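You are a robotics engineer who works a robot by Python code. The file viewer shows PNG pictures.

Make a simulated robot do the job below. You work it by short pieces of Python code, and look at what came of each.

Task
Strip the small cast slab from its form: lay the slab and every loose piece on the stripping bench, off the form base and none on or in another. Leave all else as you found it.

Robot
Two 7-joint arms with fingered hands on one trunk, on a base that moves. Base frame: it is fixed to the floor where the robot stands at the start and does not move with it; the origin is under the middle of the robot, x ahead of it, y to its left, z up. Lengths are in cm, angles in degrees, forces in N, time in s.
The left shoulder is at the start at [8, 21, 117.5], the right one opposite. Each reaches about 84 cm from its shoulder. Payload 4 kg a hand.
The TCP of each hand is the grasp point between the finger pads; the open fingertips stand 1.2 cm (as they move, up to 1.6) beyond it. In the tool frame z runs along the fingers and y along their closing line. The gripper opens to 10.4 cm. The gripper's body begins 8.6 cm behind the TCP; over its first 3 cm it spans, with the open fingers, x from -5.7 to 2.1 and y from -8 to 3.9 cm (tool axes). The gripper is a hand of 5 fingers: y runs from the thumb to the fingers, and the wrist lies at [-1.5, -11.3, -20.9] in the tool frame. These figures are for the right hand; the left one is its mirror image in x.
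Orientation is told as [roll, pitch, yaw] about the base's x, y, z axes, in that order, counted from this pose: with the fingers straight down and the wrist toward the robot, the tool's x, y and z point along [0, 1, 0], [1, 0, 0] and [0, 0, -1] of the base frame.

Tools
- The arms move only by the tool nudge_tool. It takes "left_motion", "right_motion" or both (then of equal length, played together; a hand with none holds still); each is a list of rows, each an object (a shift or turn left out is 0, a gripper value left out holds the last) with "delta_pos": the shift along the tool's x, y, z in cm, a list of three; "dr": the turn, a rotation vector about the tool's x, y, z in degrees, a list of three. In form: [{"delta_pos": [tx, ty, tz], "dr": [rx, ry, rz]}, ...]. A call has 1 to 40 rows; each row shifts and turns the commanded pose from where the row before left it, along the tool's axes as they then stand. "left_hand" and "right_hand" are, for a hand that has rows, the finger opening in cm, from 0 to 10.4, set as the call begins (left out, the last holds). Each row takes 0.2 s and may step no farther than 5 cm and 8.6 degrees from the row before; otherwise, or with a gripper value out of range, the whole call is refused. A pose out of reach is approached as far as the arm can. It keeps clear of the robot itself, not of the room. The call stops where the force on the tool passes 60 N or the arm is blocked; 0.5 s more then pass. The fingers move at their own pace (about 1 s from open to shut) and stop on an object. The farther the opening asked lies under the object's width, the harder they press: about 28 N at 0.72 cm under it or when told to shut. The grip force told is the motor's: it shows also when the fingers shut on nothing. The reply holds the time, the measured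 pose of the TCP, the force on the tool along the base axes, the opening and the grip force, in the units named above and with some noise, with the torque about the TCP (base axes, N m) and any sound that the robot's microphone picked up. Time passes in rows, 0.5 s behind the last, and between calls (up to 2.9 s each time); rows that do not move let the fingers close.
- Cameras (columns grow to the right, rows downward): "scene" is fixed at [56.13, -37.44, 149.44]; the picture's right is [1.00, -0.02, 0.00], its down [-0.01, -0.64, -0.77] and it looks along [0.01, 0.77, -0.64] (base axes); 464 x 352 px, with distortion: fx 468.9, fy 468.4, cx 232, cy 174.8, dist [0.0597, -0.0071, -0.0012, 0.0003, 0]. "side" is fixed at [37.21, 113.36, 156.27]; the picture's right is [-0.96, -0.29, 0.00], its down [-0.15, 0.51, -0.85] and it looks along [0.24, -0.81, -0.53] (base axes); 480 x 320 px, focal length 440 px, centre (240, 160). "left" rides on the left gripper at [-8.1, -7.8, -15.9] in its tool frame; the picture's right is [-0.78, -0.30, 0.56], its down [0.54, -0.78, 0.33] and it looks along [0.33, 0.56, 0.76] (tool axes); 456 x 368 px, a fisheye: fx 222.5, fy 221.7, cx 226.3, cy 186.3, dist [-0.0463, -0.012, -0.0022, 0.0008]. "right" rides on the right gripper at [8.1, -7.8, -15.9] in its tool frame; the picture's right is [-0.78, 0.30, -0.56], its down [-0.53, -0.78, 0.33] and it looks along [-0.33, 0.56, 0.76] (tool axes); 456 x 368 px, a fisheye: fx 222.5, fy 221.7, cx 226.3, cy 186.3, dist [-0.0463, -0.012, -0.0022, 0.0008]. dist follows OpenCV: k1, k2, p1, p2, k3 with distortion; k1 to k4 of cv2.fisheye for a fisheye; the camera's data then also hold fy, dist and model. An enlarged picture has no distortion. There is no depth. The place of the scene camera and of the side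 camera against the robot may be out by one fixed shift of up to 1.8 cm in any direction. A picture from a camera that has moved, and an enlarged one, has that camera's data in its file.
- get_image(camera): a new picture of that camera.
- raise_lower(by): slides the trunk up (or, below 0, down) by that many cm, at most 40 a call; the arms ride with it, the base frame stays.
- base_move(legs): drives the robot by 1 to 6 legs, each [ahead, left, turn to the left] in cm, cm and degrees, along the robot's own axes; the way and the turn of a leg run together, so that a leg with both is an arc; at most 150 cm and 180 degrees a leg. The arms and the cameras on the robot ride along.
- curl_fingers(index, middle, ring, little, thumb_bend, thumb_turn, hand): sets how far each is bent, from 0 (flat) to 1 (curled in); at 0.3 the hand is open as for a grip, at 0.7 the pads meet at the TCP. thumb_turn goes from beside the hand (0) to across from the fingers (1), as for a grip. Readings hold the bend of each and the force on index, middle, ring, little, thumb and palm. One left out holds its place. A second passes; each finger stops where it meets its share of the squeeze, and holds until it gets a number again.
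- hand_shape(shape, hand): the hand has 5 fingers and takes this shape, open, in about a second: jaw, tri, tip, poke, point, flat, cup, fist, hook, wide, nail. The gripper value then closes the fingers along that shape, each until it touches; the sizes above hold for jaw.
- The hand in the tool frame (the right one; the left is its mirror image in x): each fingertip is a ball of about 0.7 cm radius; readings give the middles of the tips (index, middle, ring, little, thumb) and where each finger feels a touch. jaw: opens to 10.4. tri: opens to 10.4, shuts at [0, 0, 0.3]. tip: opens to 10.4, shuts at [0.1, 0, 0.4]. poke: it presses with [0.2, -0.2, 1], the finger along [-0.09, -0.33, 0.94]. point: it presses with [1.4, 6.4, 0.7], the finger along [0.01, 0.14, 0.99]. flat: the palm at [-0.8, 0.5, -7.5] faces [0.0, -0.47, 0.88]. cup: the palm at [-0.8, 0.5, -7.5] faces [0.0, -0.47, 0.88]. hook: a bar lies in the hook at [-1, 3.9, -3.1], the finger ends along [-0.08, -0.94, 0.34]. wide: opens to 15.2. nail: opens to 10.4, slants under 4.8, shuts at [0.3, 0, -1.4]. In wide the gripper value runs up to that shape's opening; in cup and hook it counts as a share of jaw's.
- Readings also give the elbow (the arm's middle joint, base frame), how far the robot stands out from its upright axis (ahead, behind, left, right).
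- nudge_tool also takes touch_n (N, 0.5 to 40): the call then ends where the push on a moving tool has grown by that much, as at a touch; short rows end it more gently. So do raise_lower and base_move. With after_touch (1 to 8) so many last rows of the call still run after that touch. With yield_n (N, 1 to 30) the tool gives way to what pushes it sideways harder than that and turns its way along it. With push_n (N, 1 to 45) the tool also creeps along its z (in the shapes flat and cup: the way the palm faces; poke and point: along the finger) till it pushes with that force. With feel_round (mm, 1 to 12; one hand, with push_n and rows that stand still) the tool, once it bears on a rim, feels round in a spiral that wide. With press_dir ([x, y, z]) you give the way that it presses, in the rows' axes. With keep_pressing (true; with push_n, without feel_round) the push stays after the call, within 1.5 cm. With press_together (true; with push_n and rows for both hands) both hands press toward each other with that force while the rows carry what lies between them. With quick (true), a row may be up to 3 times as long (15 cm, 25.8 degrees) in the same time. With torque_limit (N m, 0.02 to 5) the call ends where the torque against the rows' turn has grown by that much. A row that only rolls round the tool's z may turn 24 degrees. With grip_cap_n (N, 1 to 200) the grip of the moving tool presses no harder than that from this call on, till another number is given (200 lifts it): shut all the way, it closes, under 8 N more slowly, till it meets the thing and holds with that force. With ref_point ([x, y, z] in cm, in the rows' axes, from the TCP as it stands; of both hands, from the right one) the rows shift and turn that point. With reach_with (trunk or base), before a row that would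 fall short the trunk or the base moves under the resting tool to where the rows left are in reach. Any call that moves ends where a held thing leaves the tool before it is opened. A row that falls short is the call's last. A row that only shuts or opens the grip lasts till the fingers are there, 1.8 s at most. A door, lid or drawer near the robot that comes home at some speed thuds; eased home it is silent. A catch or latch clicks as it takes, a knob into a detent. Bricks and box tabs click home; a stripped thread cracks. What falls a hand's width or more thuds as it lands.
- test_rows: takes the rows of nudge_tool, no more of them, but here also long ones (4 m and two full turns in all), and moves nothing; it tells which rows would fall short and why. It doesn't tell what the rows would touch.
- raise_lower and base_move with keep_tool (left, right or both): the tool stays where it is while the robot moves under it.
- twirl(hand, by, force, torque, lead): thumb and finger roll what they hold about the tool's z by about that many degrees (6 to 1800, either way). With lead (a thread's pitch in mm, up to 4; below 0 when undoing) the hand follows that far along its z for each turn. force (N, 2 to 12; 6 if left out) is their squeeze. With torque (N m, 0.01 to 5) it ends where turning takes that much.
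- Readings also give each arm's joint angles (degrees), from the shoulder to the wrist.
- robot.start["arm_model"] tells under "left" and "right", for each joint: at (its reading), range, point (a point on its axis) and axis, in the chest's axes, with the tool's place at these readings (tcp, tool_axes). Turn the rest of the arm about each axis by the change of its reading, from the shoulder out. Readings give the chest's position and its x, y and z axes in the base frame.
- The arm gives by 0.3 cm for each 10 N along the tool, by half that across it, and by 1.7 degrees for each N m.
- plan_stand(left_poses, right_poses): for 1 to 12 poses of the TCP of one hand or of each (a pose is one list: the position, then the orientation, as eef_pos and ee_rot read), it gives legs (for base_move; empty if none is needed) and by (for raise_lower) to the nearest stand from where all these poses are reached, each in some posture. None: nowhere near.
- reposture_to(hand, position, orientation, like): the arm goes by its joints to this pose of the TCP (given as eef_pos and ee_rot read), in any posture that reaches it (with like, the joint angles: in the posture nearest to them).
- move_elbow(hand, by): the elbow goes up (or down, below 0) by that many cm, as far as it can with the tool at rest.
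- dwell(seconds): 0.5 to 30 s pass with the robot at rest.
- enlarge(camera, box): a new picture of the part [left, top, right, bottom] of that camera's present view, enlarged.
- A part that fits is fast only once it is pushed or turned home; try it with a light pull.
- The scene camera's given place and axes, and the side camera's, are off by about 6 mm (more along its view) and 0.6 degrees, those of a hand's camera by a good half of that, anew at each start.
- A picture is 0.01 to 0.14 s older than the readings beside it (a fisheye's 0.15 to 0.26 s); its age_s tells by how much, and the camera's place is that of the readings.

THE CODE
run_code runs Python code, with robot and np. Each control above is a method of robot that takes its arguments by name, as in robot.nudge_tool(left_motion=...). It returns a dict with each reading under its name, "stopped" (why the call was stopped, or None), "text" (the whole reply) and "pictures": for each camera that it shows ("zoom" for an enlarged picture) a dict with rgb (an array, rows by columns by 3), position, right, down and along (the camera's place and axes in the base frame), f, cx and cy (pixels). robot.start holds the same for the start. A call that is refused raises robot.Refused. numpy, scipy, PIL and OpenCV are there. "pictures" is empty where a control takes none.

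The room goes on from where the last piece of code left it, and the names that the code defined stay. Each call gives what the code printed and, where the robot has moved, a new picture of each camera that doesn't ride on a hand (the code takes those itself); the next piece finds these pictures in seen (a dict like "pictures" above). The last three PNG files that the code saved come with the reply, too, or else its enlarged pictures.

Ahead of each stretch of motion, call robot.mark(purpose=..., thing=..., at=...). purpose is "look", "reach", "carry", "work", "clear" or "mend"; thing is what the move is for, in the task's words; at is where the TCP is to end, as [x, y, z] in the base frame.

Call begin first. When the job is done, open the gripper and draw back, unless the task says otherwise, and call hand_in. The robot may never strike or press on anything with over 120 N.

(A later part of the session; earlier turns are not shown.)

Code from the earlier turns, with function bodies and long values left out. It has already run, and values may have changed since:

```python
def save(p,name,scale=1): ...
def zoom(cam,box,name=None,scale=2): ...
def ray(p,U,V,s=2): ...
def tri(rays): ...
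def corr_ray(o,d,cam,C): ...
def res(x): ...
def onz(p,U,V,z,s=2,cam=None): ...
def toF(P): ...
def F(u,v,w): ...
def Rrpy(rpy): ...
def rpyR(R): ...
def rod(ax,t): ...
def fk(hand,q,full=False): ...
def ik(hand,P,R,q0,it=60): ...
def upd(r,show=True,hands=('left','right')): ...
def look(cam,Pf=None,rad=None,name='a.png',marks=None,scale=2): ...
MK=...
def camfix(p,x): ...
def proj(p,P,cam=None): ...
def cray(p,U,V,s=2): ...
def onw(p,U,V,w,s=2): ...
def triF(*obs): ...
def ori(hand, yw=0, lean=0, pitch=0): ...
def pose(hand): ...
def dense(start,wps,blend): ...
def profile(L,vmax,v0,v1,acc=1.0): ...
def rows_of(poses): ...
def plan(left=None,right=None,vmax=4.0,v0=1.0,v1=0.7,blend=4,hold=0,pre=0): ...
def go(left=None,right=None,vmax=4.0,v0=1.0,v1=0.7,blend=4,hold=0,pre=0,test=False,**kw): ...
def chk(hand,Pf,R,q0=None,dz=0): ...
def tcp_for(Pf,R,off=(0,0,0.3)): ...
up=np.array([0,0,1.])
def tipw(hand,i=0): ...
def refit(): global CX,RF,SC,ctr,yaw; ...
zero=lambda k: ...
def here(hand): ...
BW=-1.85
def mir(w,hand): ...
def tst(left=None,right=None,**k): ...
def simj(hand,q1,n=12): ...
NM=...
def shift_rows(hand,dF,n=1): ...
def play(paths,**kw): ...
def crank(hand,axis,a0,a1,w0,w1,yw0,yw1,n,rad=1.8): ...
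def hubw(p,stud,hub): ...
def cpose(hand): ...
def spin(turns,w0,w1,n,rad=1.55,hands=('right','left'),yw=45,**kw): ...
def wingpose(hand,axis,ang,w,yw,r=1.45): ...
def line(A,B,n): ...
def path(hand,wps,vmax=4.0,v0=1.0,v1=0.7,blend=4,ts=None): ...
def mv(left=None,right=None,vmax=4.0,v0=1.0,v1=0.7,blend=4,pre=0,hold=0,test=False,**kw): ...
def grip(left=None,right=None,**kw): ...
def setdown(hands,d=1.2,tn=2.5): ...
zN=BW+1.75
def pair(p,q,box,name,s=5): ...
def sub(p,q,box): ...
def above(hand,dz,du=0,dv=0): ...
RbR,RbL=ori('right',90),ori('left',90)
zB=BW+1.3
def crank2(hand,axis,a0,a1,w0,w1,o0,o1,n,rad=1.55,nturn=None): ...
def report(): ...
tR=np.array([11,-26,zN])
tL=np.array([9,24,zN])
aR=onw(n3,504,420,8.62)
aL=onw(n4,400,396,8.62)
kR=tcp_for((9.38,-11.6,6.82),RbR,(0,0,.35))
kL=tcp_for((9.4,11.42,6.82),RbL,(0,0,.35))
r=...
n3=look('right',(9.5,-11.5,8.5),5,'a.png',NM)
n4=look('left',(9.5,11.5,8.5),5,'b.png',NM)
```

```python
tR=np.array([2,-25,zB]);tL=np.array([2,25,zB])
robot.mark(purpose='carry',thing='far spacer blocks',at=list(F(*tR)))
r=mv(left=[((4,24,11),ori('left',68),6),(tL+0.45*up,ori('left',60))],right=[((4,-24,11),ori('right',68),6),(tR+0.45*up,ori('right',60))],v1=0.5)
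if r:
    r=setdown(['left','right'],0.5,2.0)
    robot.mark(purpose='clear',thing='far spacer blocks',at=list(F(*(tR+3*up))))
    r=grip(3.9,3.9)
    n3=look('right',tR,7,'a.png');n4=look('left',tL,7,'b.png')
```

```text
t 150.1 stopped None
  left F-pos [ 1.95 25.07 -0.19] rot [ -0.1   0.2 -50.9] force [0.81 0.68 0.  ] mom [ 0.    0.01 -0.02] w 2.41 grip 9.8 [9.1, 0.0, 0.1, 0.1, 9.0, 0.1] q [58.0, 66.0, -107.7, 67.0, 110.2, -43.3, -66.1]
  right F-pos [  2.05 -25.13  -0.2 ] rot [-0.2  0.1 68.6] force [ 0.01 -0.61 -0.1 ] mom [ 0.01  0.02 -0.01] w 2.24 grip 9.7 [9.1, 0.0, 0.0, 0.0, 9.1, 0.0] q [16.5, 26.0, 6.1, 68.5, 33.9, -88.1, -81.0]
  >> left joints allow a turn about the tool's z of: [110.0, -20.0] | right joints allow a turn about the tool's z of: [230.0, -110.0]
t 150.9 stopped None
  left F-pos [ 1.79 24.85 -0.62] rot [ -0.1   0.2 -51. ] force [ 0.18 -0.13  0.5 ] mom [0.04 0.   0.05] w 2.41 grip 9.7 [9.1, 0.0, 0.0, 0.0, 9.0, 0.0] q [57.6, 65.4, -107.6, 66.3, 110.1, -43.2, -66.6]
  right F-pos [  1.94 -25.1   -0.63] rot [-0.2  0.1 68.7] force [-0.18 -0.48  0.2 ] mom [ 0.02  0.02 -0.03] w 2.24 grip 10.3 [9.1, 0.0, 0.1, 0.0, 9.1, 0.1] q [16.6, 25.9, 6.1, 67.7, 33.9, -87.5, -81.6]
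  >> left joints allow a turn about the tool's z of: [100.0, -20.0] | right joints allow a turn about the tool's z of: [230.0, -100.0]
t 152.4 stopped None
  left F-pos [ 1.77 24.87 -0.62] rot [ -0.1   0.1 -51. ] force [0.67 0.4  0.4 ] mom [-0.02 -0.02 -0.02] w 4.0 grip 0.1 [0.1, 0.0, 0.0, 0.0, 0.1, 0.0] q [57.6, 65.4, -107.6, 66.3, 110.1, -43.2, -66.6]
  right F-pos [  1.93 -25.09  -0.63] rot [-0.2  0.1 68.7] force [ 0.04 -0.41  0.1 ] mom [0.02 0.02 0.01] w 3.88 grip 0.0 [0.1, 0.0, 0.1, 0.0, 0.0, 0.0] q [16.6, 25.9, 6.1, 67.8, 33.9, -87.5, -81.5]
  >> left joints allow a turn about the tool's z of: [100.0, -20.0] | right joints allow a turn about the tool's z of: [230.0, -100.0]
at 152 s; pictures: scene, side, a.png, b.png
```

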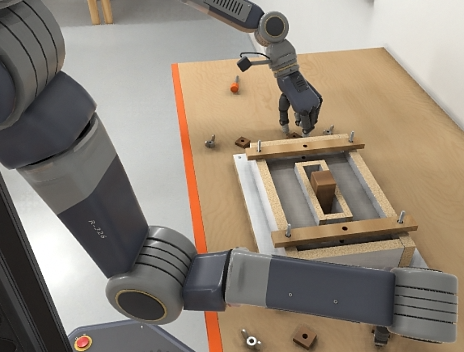

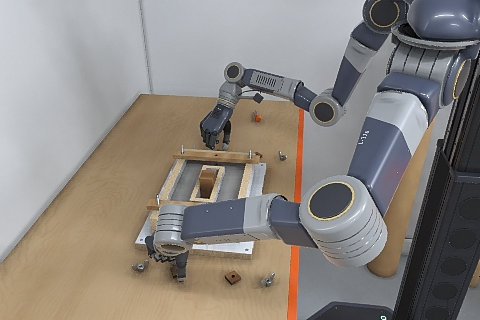

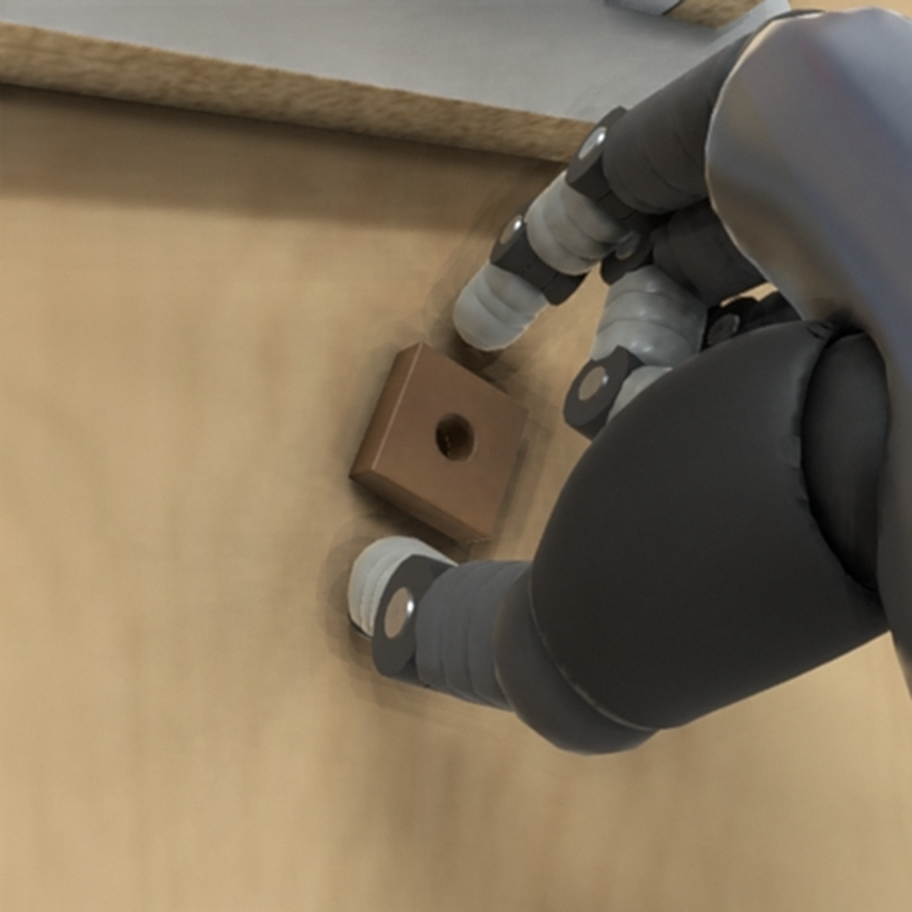

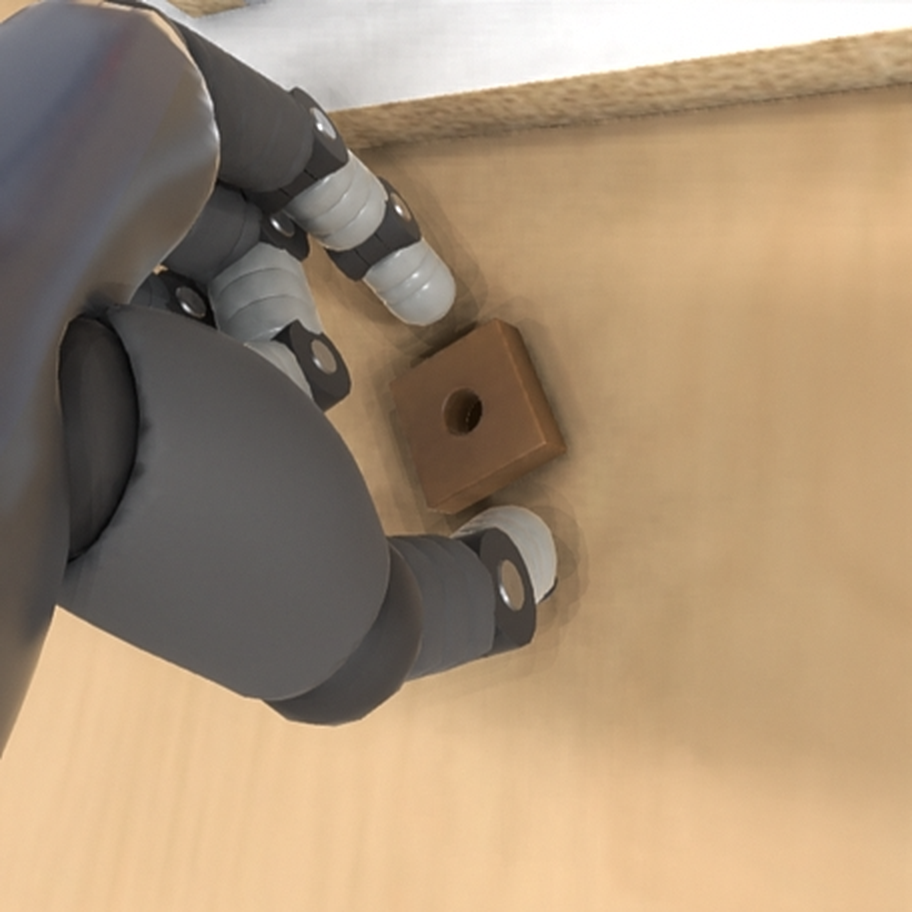

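```python
bR=np.array([0,-11.42,6.27]);bL=np.array([0,11.4,6.27])
robot.mark(purpose='reach',thing='cross bars',at=list(F(*bR)))
r=mv(left=[(above('left',8,0,-0.5),None,4),(bL+[0,2,4.5],ori('left',87),3),(bL+1.6*up,RbL)],right=[(above('right',8,0,0.5),None,4),(bR+[0,-2,4.5],ori('right',87),3),(bR+1.6*up,RbR)],left_hand=3.5,right_hand=3.5)
if r: n3=look('right',(0,-11.5,6),7,'a.png',MK+[(0,-11.52,6.24)]);n4=look('left',(0,11.5,6),7,'b.png',MK+[(0,11.52,6.24)])
```

```text
t 154.9 stopped None
  left F-pos [ 0.06 11.41  7.84] rot [  0.4  -0.1 -81.4] force [ 0.33 -0.46 -0.1 ] mom [ 0.02 -0.    0.  ] w 3.25 grip 0.1 [0.0, 0.0, 0.0, 0.1, 0.1, 0.0] q [41.3, 74.2, -102.7, 73.8, 114.0, -55.6, -70.8]
  right F-pos [  0.15 -11.17   7.94] rot [ 0.1  0.1 98.8] force [-0.62 -0.11 -0.8 ] mom [-0.02  0.    0.03] w 3.61 grip 0.1 [0.0, 0.0, 0.0, 0.0, 0.0, 0.0] q [3.7, 32.8, -3.0, 74.2, 39.9, -103.7, -79.8]
  >> left joints allow a turn about the tool's z of: [120.0, -30.0] | right joints allow a turn about the tool's z of: [260.0, -120.0]
at 155 s; pictures: scene, side, a.png, b.png
```

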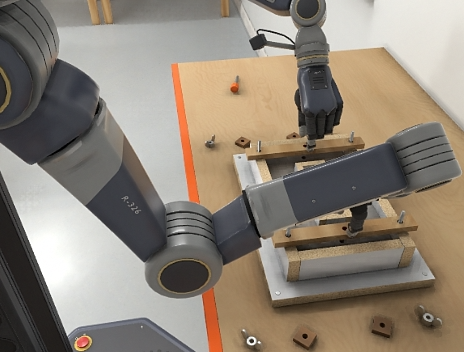

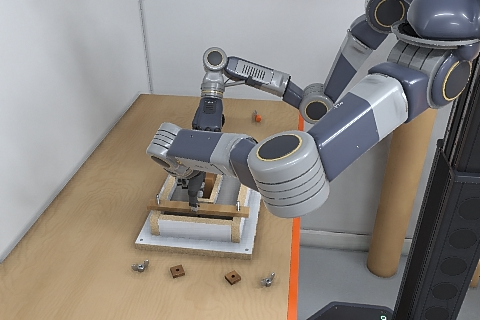

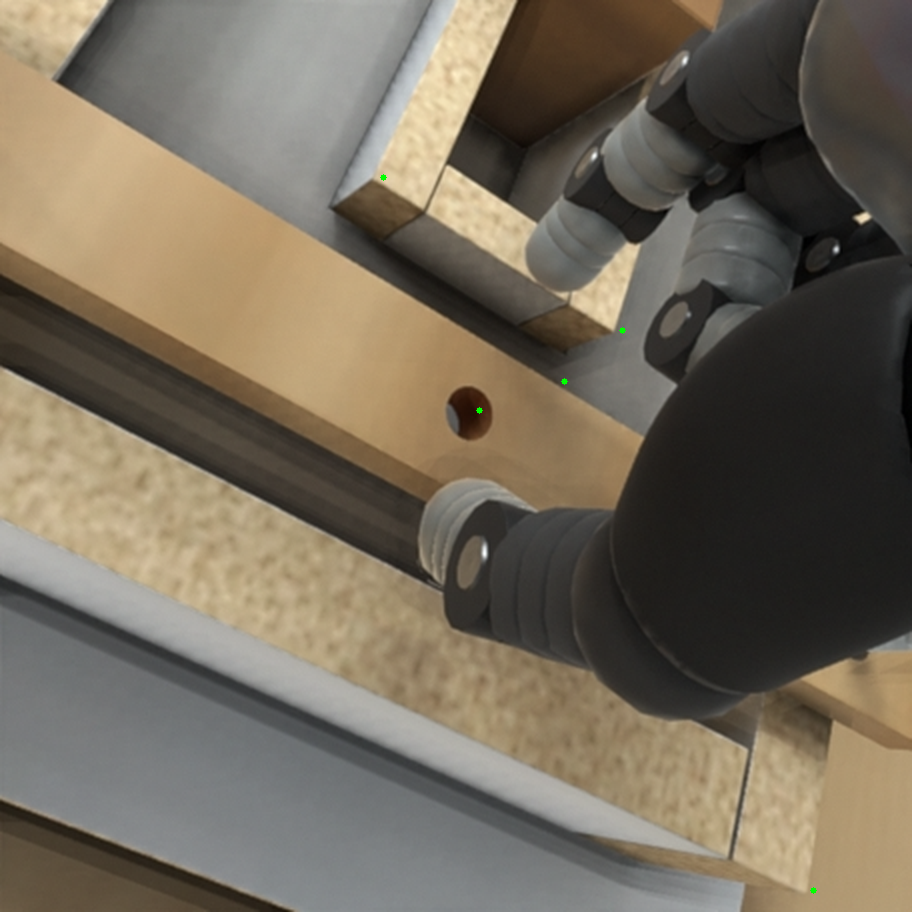

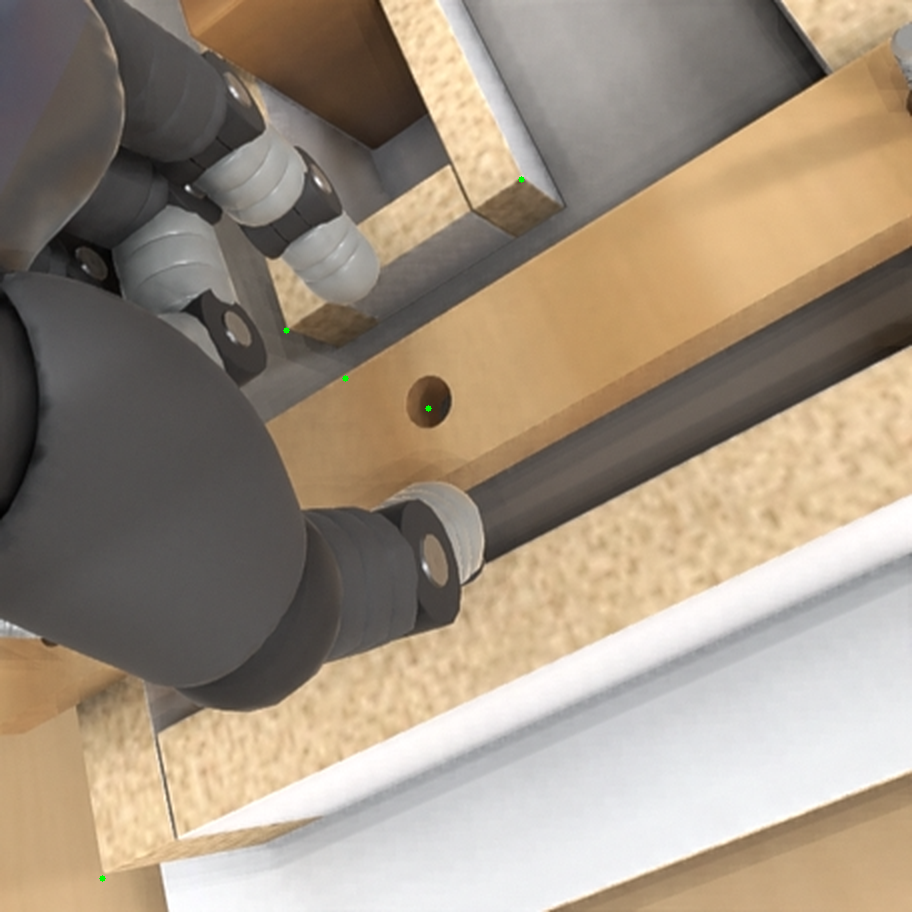

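```python
aR=onw(n3,469,412,6.24);aL=onw(n4,429,401,6.24);print(aR,aL)
bR=np.array([aR[0]+0.03,-11.5,6.27]);bL=np.array([aL[0],11.4,6.22])
r=mv([(bL,RbL)],[(bR,RbR)],vmax=0.6,v0=.6,v1=.4,touch_n=4)
P={hd:[cpose(hd)]*3+[(cpose(hd)[0]-0.12*up,cpose(hd)[1])]*6 for hd in('left','right')}
r=play(P,left_hand=0.0,right_hand=0.0,grip_cap_n=18);print(r['right_fingertips'],r['left_fingertips'])
if min(r['left_finger_force'],r['right_finger_force'])>8 and min(r['left_width'],r['right_width'])>1.5:
    robot.mark(purpose='work',thing='cross bars',at=list(F(*above('right',5))))
    r=mv([(above('left',5),)],[(above('right',5),)],vmax=0.5,v0=.3,v1=.5,touch_n=8)
s12=look('scene',(0,-11.5,8),15,'a.png');s13=look('side',(0,11.5,8),15,'b.png')
```

```text
[ -0.16 -11.63   6.24] [-0.07 11.42  6.24]
t 156.1 stopped None
  left F-pos [-0.05 11.25  6.24] rot [ -0.1  -0.2 -81.3] force [-0.1   0.02  0.  ] mom [ 0.01 -0.02 -0.03] w 3.25 grip 0.1 [0.0, 0.0, 0.0, 0.0, 0.0, 0.0] q [40.6, 72.1, -103.0, 71.8, 113.3, -55.4, -71.9]
  right F-pos [  0.02 -11.6    6.34] rot [ 0.2  0.  98.7] force [-0.29 -0.56  0.3 ] mom [ 0.03 -0.02  0.  ] w 3.61 grip 0.0 [0.0, 0.0, 0.0, 0.0, 0.1, 0.0] q [4.3, 31.5, -3.1, 72.7, 39.6, -101.8, -82.1]
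  >> left joints allow a turn about the tool's z of: [110.0, -30.0] | right joints allow a turn about the tool's z of: [260.0, -120.0]
t 158.8 stopped None
  left F-pos [ 0.02 11.27  6.12] rot [ -0.1  -0.3 -81.3] force [1.29 1.12 1.7 ] mom [-0.05 -0.02 -0.06] w 1.83 grip 18.1 [17.3, 0.0, 0.1, 0.0, 17.6, 0.1] q [40.5, 71.9, -102.9, 71.6, 113.2, -55.4, -72.1]
  right F-pos [ -0.   -11.61   6.33] rot [ 0.1  0.  98.8] force [-0.77  0.93  0.1 ] mom [0.04 0.03 0.02] w 2.08 grip 17.9 [16.9, 0.0, 0.0, 0.0, 16.5, 0.0] q [4.4, 31.5, -3.1, 72.7, 39.6, -101.8, -82.2]
  >> left joints allow a turn about the tool's z of: [110.0, -30.0] | right joints allow a turn about the tool's z of: [260.0, -120.0]
[[-0.01, 1.74, 0.38], [-0.95, -0.29, -5.91], [-2.42, -0.44, -6.62], [-3.67, -0.62, -6.99], [0.02, -1.84, 0.3]] [[-0.5, 1.53, 0.4], [0.87, -0.2, -5.87], [2.48, -0.41, -6.6], [3.72, -0.63, -7.05], [-0.12, -1.99, 0.33]]
t 161.5 stopped None
  left F-pos [ 0.06 11.53 10.88] rot [  0.   -0.1 -81.5] force [ 0.03  1.51 -1.2 ] mom [ 0.04 -0.05 -0.1 ] w 1.83 grip 18.6 [16.3, 0.0, 0.0, 0.0, 17.5, 0.1] q [41.9, 77.6, -100.5, 76.3, 114.9, -58.4, -67.7]
  right F-pos [ -0.18 -11.47  11.08] rot [ 0.1  0.1 98.8] force [ 0.23  0.17 -0.2 ] mom [0.   0.02 0.03] w 2.08 grip 18.0 [16.6, 0.0, 0.0, 0.1, 16.7, 0.1] q [4.0, 34.8, -2.6, 78.1, 41.0, -108.6, -76.5]
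  >> left joints allow a turn about the tool's z of: [120.0, -30.0] | right joints allow a turn about the tool's z of: [270.0, -120.0]
at 162 s; pictures: scene, side, a.png, b.png
```

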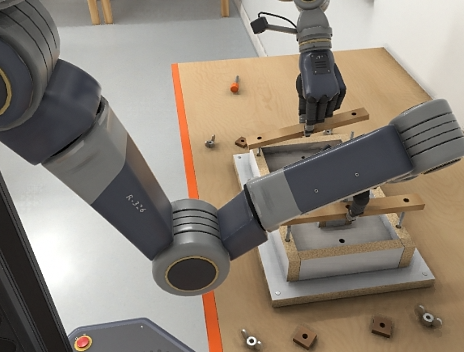

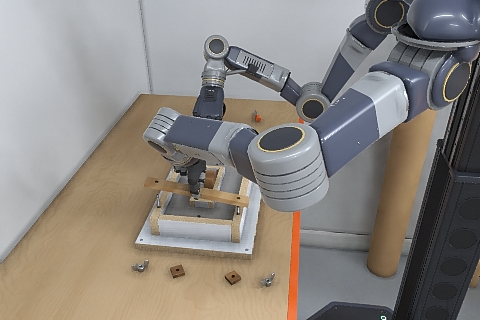

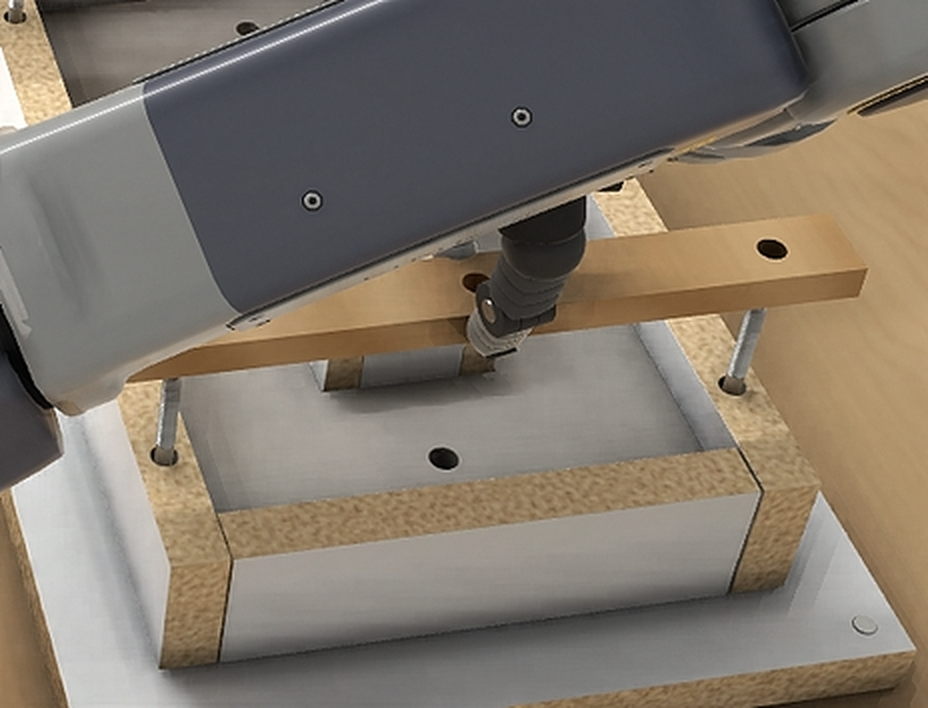

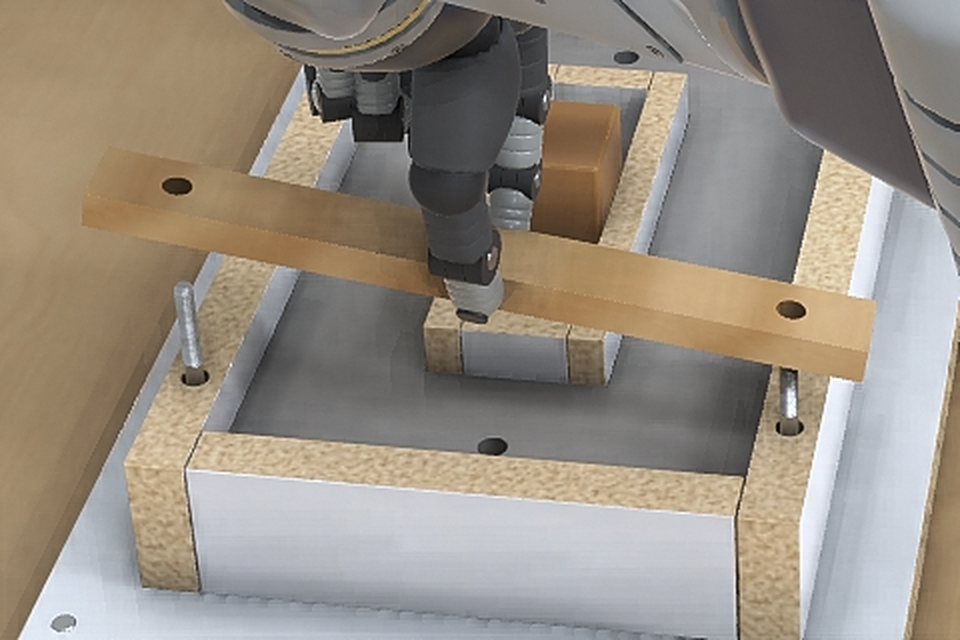

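```python
r=mv([(above('left',2),)],None,vmax=0.5,v0=.4,v1=.5,touch_n=5)
s12=look('scene',(0,11.5,10),15,'a.png');s13=look('side',(0,11.5,10),15,'b.png');n4=look('left',(0,11.5,11),14,'c.png')
```

```text
t 163.0 stopped None
  left F-pos [-0.08 11.28 13.05] rot [ -0.1  -0.1 -81.4] force [ 0.47  0.43 -0.5 ] mom [ 0.02 -0.   -0.03] w 1.86 grip 18.4 [18.3, 0.0, 0.0, 0.0, 18.4, 0.1] q [42.3, 80.4, -99.7, 78.2, 116.5, -59.2, -65.7]
  >> left joints allow a turn about the tool's z of: [120.0, -30.0]
at 163 s; pictures: scene, side, a.png, b.png, c.png
```

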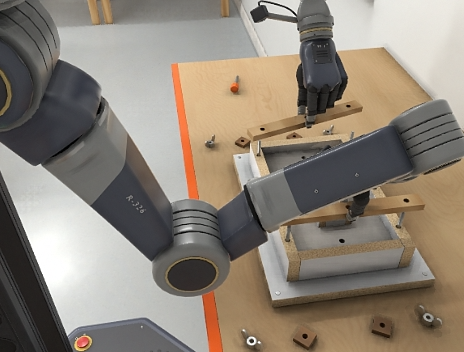

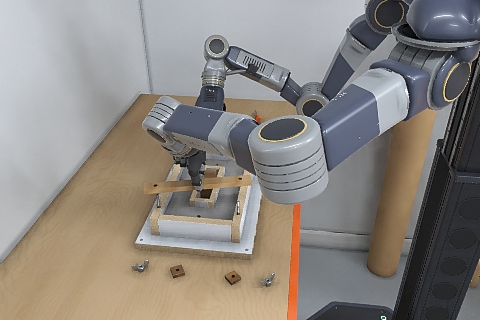

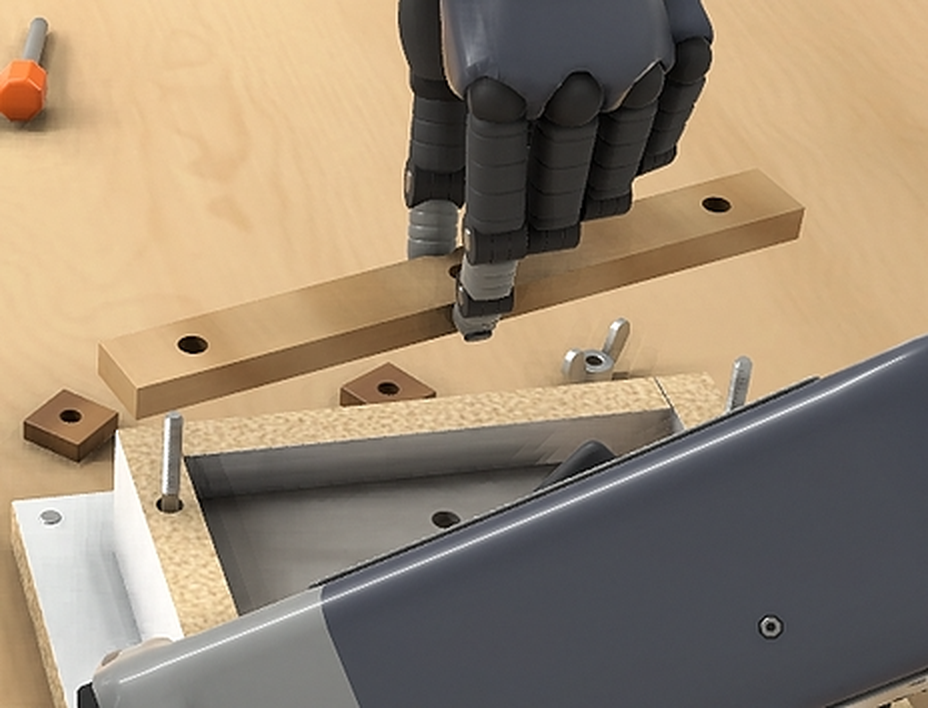

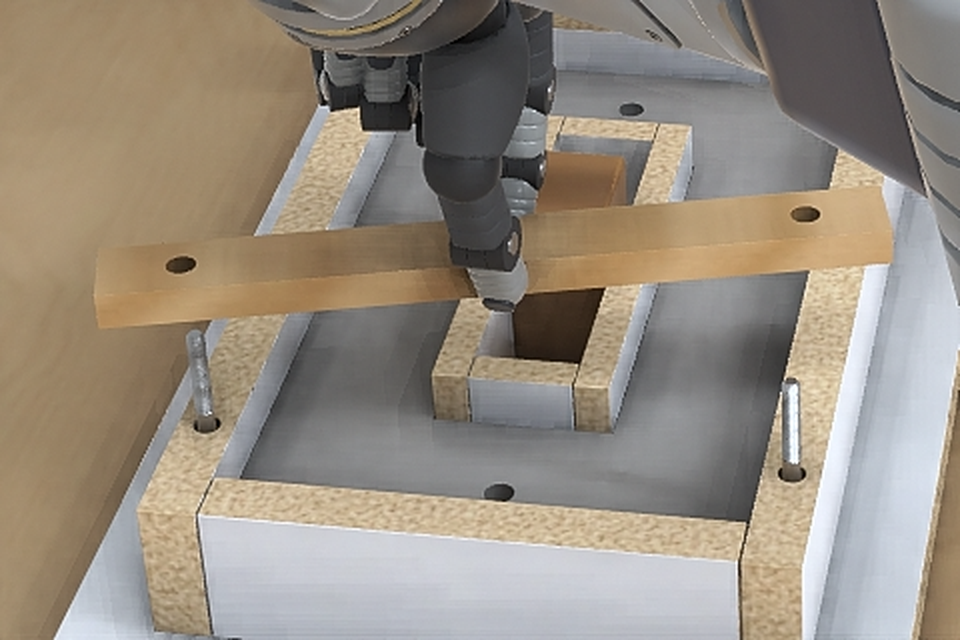

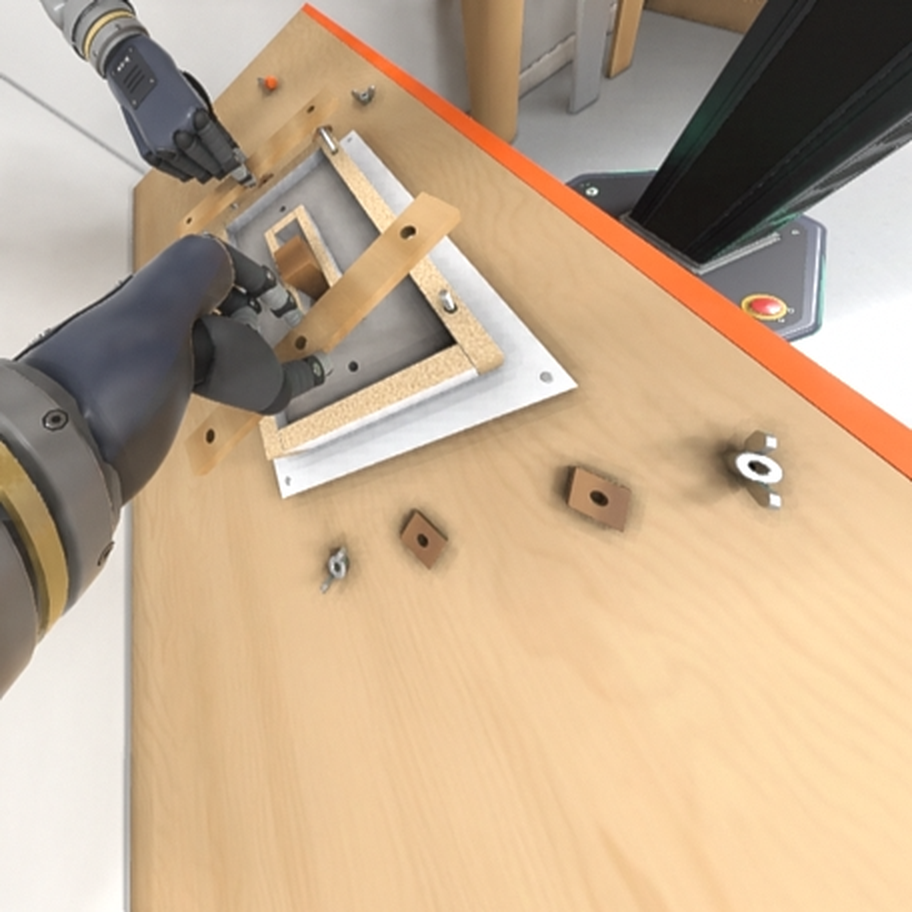

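```python
A_,_=triF((s12,192,345),(s13,805,214),(n4,408,233));B_,_=triF((s12,716,204),(s13,180,265),(n4,210,436));print(A_,B_,np.degrees(np.arctan2(*(B_-A_)[[1,0]])),np.degrees(np.arcsin((B_-A_)[2]/19)),here('left'))
sR=look('scene',(0,-11.5,10),15,'a.png');n3=look('right',(0,-11.5,11),14,'b.png')
```

```text
[-9.68  8.9  13.1 ] [ 8.62 14.03 13.11] 15.68212043891798 0.024496586871331504 [-0.08 11.28 13.05]
at 163 s; pictures: a.png, b.png
```

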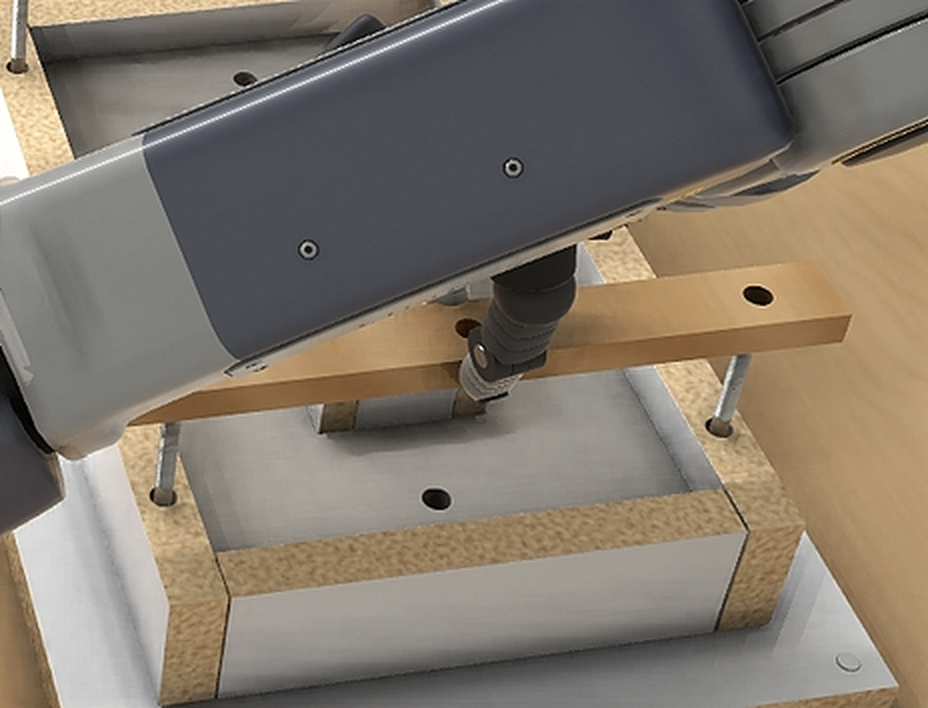

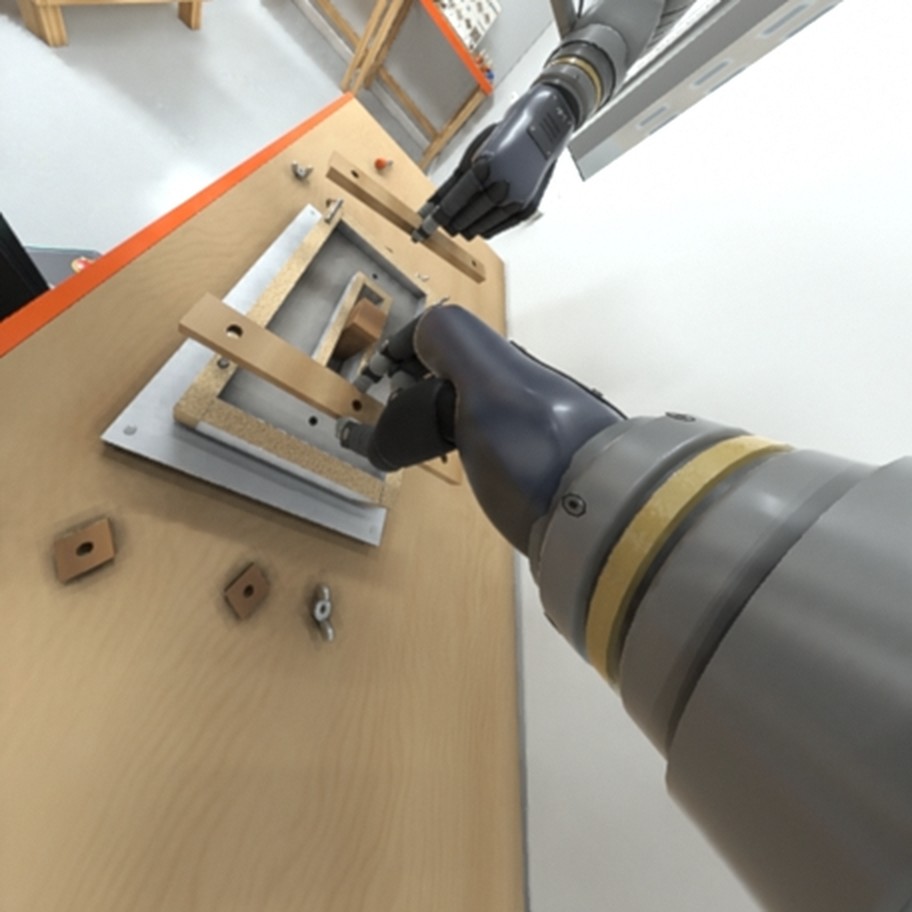

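```python
tR=np.array([4,-42,BW+1.28]);tL=np.array([4,42,BW+1.2])
robot.mark(purpose='carry',thing='cross bars',at=list(F(*tR)))
r=mv(left=[((1,22,13),ori('left',70),5),((4,41.5,9),ori('left',20),5),(tL+0.6*up,ori('left',15.7))],right=[((1,-22,12),ori('right',68),5),((4,-41.5,9),ori('right',5),5),(tR+0.6*up,ori('right',0))],v1=0.5,vmax=3.5)
if r:
    n3=look('right',tR,12,'a.png');n4=look('left',tL,12,'b.png')
```

```text
t 167.3 stopped None
  left F-pos [ 3.84 42.23  0.05] rot [ 0.3  0.  -6.7] force [-0.39  0.77  0.  ] mom [-0.01  0.02  0.03] w 1.85 grip 17.9 [17.0, 0.0, 0.0, 0.0, 17.2, 0.0] q [69.2, 70.5, -113.2, 62.1, 104.5, -26.7, -34.1]
  right F-pos [  3.88 -41.95  -0.08] rot [0.1 0.  8.7] force [ 0.65 -0.4  -0.7 ] mom [-0.01  0.    0.03] w 2.08 grip 18.2 [16.3, 0.0, 0.1, 0.1, 16.2, 0.1] q [21.8, 25.1, 17.8, 70.4, 16.9, -65.8, -42.6]
  >> left joints allow a turn about the tool's z of: [60.0, 0.0] | right joints allow a turn about the tool's z of: [140.0, -80.0]
at 167 s; pictures: scene, side, a.png, b.png
```

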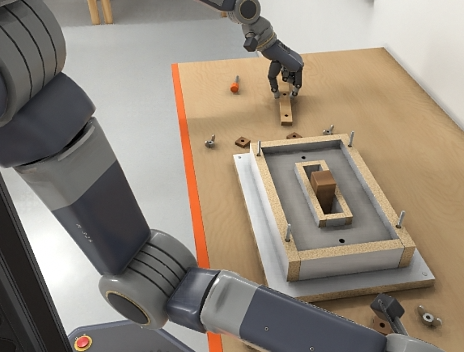

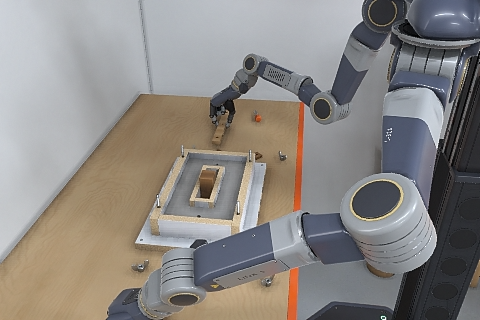

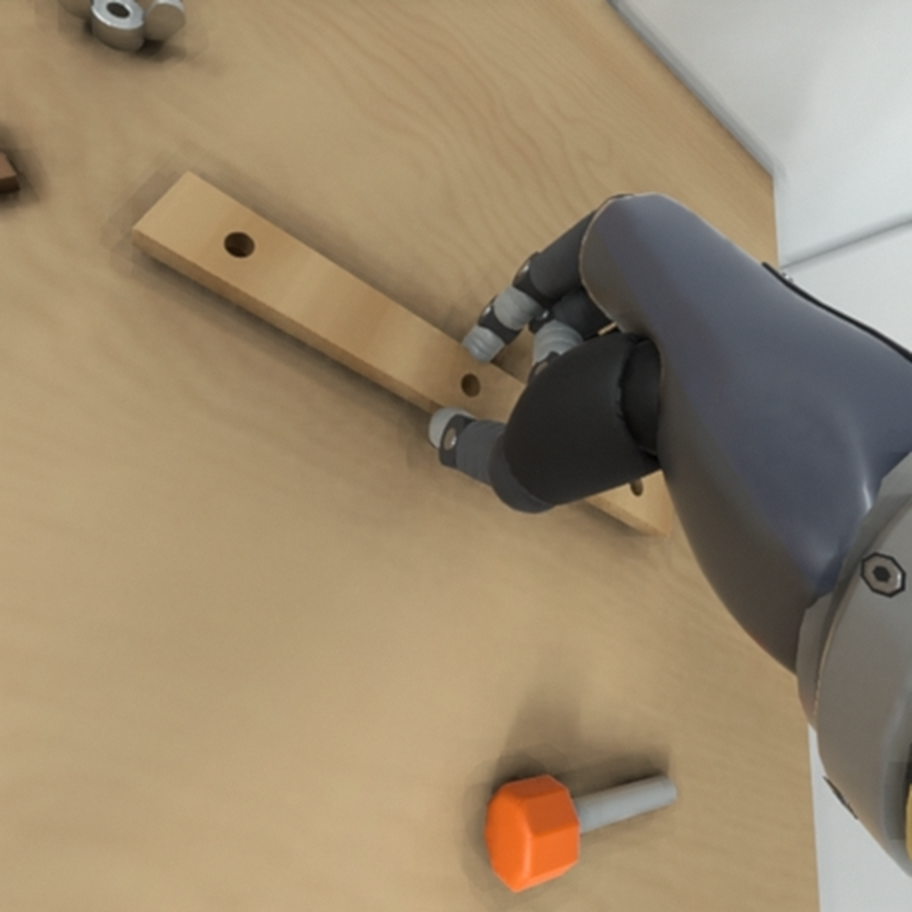

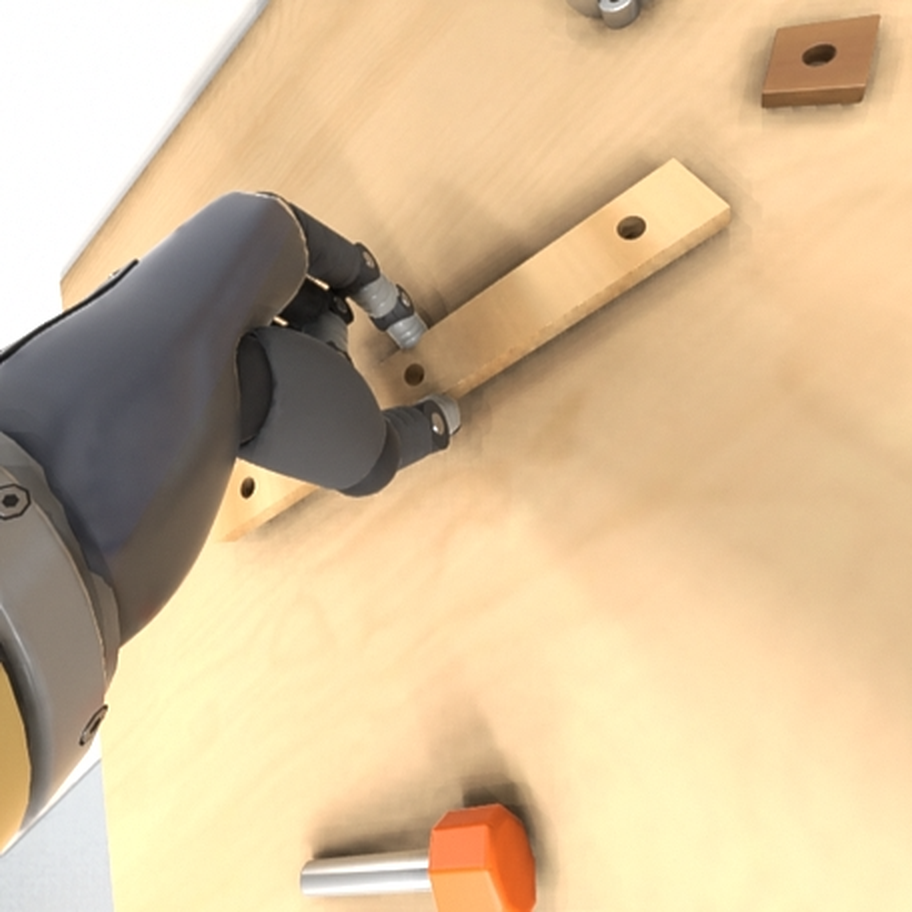

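```python
r=setdown(['left','right'],0.65,2.5)
robot.mark(purpose='clear',thing='cross bars',at=list(F(*(tR+3*up))))
r=grip(4.2,4.2)
s12=look('scene',(0,-8,4),13,'a.png');s14=look('scene',(0,8,4),13,'b.png');s13=look('side',(0,0,4),17,'c.png')
```

```text
t 168.4 stopped None
  left F-pos [ 3.81 42.13 -0.6 ] rot [ 0.3  0.  -6.7] force [-0.65 -0.3  -0.2 ] mom [-0.02 -0.02 -0.01] w 1.79 grip 17.7 [17.1, 0.1, 0.0, 0.0, 16.8, 0.0] q [69.0, 69.4, -113.0, 61.2, 104.4, -26.5, -35.0]
  right F-pos [  3.95 -42.    -0.71] rot [0.  0.  8.7] force [-0.94 -0.16 -0.1 ] mom [ 0.02 -0.03  0.02] w 2.08 grip 17.9 [16.4, 0.0, 0.0, 0.1, 16.3, 0.0] q [21.9, 25.1, 17.8, 69.1, 17.1, -64.6, -43.2]
  >> left joints allow a turn about the tool's z of: [60.0, 0.0] | right joints allow a turn about the tool's z of: [140.0, -70.0]
t 170.1 stopped None
  left F-pos [ 3.81 42.16 -0.57] rot [ 0.3  0.  -6.7] force [ 0.68 -0.21 -0.3 ] mom [-0.07  0.02  0.01] w 3.98 grip 0.0 [0.0, 0.0, 0.1, 0.0, 0.0, 0.1] q [69.0, 69.5, -113.0, 61.2, 104.3, -26.5, -34.9]
  right F-pos [  3.94 -41.98  -0.75] rot [0.  0.  8.7] force [-0.03 -0.2   0.  ] mom [0.   0.   0.02] w 4.4 grip 0.1 [0.1, 0.1, 0.0, 0.1, 0.0, 0.0] q [21.9, 25.1, 17.8, 69.1, 17.1, -64.6, -43.1]
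  >> left joints allow a turn about the tool's z of: [60.0, 0.0] | right joints allow a turn about the tool's z of: [140.0, -70.0]
at 170 s; pictures: scene, side, a.png, b.png, c.png
```

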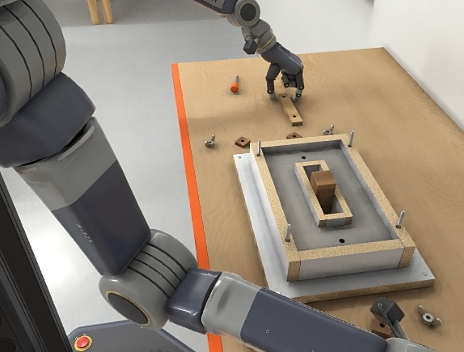

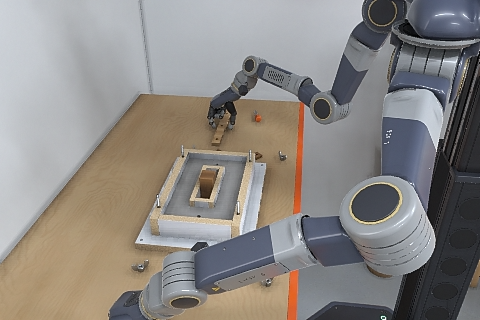

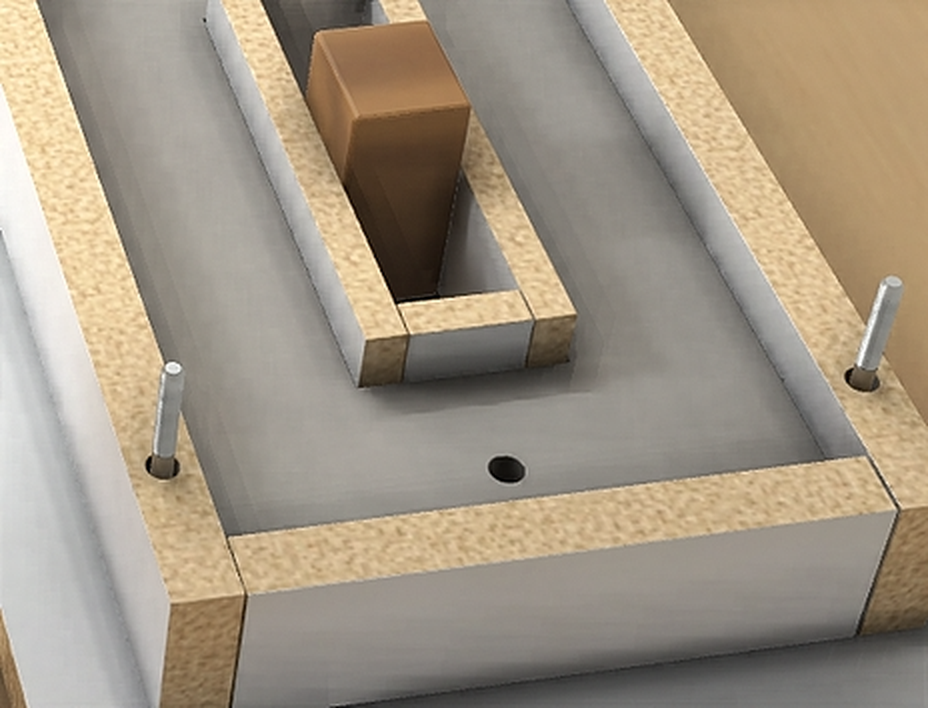

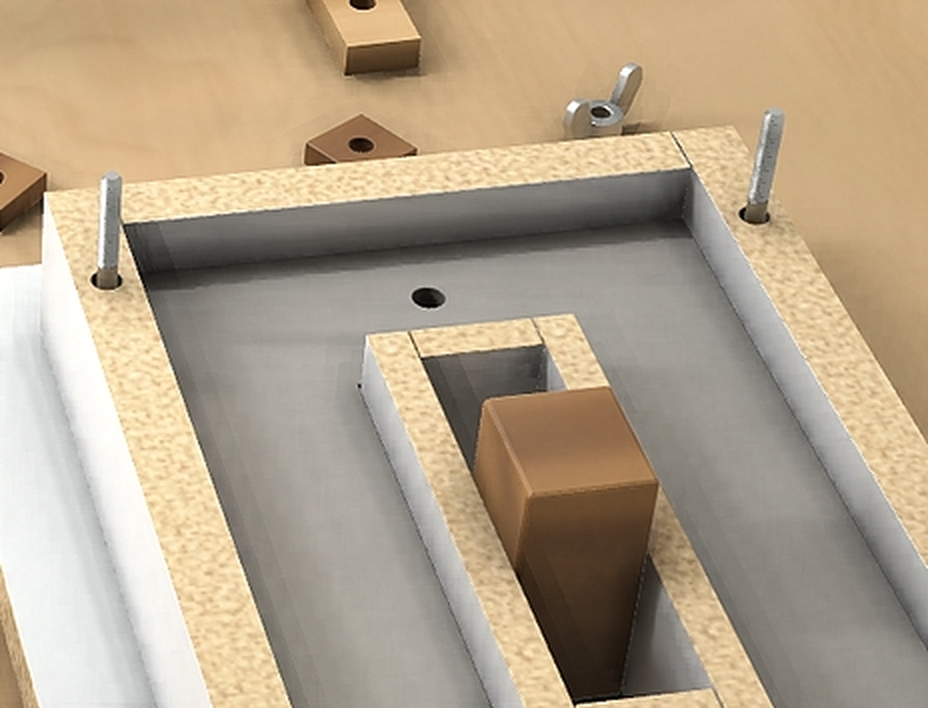

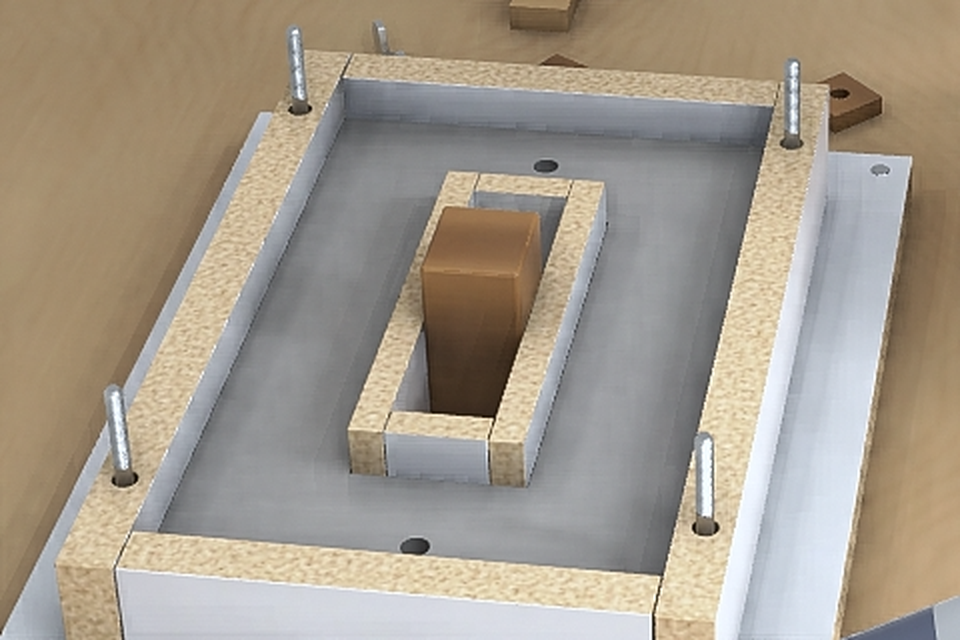

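```python
Rw=ori('right',0);gW=tcp_for((0,0,6.45),Rw,(0,0,.35))
robot.mark(purpose='reach',thing='wedge of the box-out',at=list(F(*gW)))
r=mv(right=[(above('right',11,-1,3),None,6),(gW+[0,-4,6.5],Rw,4),(gW+2.3*up,Rw)],right_hand=5.2)
CM=[(su*2.95,sv*7.95,5.04) for su in(-1,1) for sv in(-1,1)]+[(su*1.68,sv*1.93,7.5) for su in(-1,1) for sv in(-1,1)]
if r: n3=look('right',(0,0,6),8,'a.png',CM)
```

```text
t 174.0 stopped None
  right F-pos [0.   0.08 9.22] rot [0.  0.  8.7] force [ 0.12  0.79 -1.  ] mom [ 0.01 -0.02  0.  ] w 5.15 grip 0.1 [0.1, 0.0, 0.0, 0.1, 0.1, 0.0] q [-26.1, 21.9, -9.2, 92.7, -17.3, -83.4, 33.2]
  >> right joints allow a turn about the tool's z of: [140.0, -200.0]
at 174 s; pictures: scene, side, a.png
```

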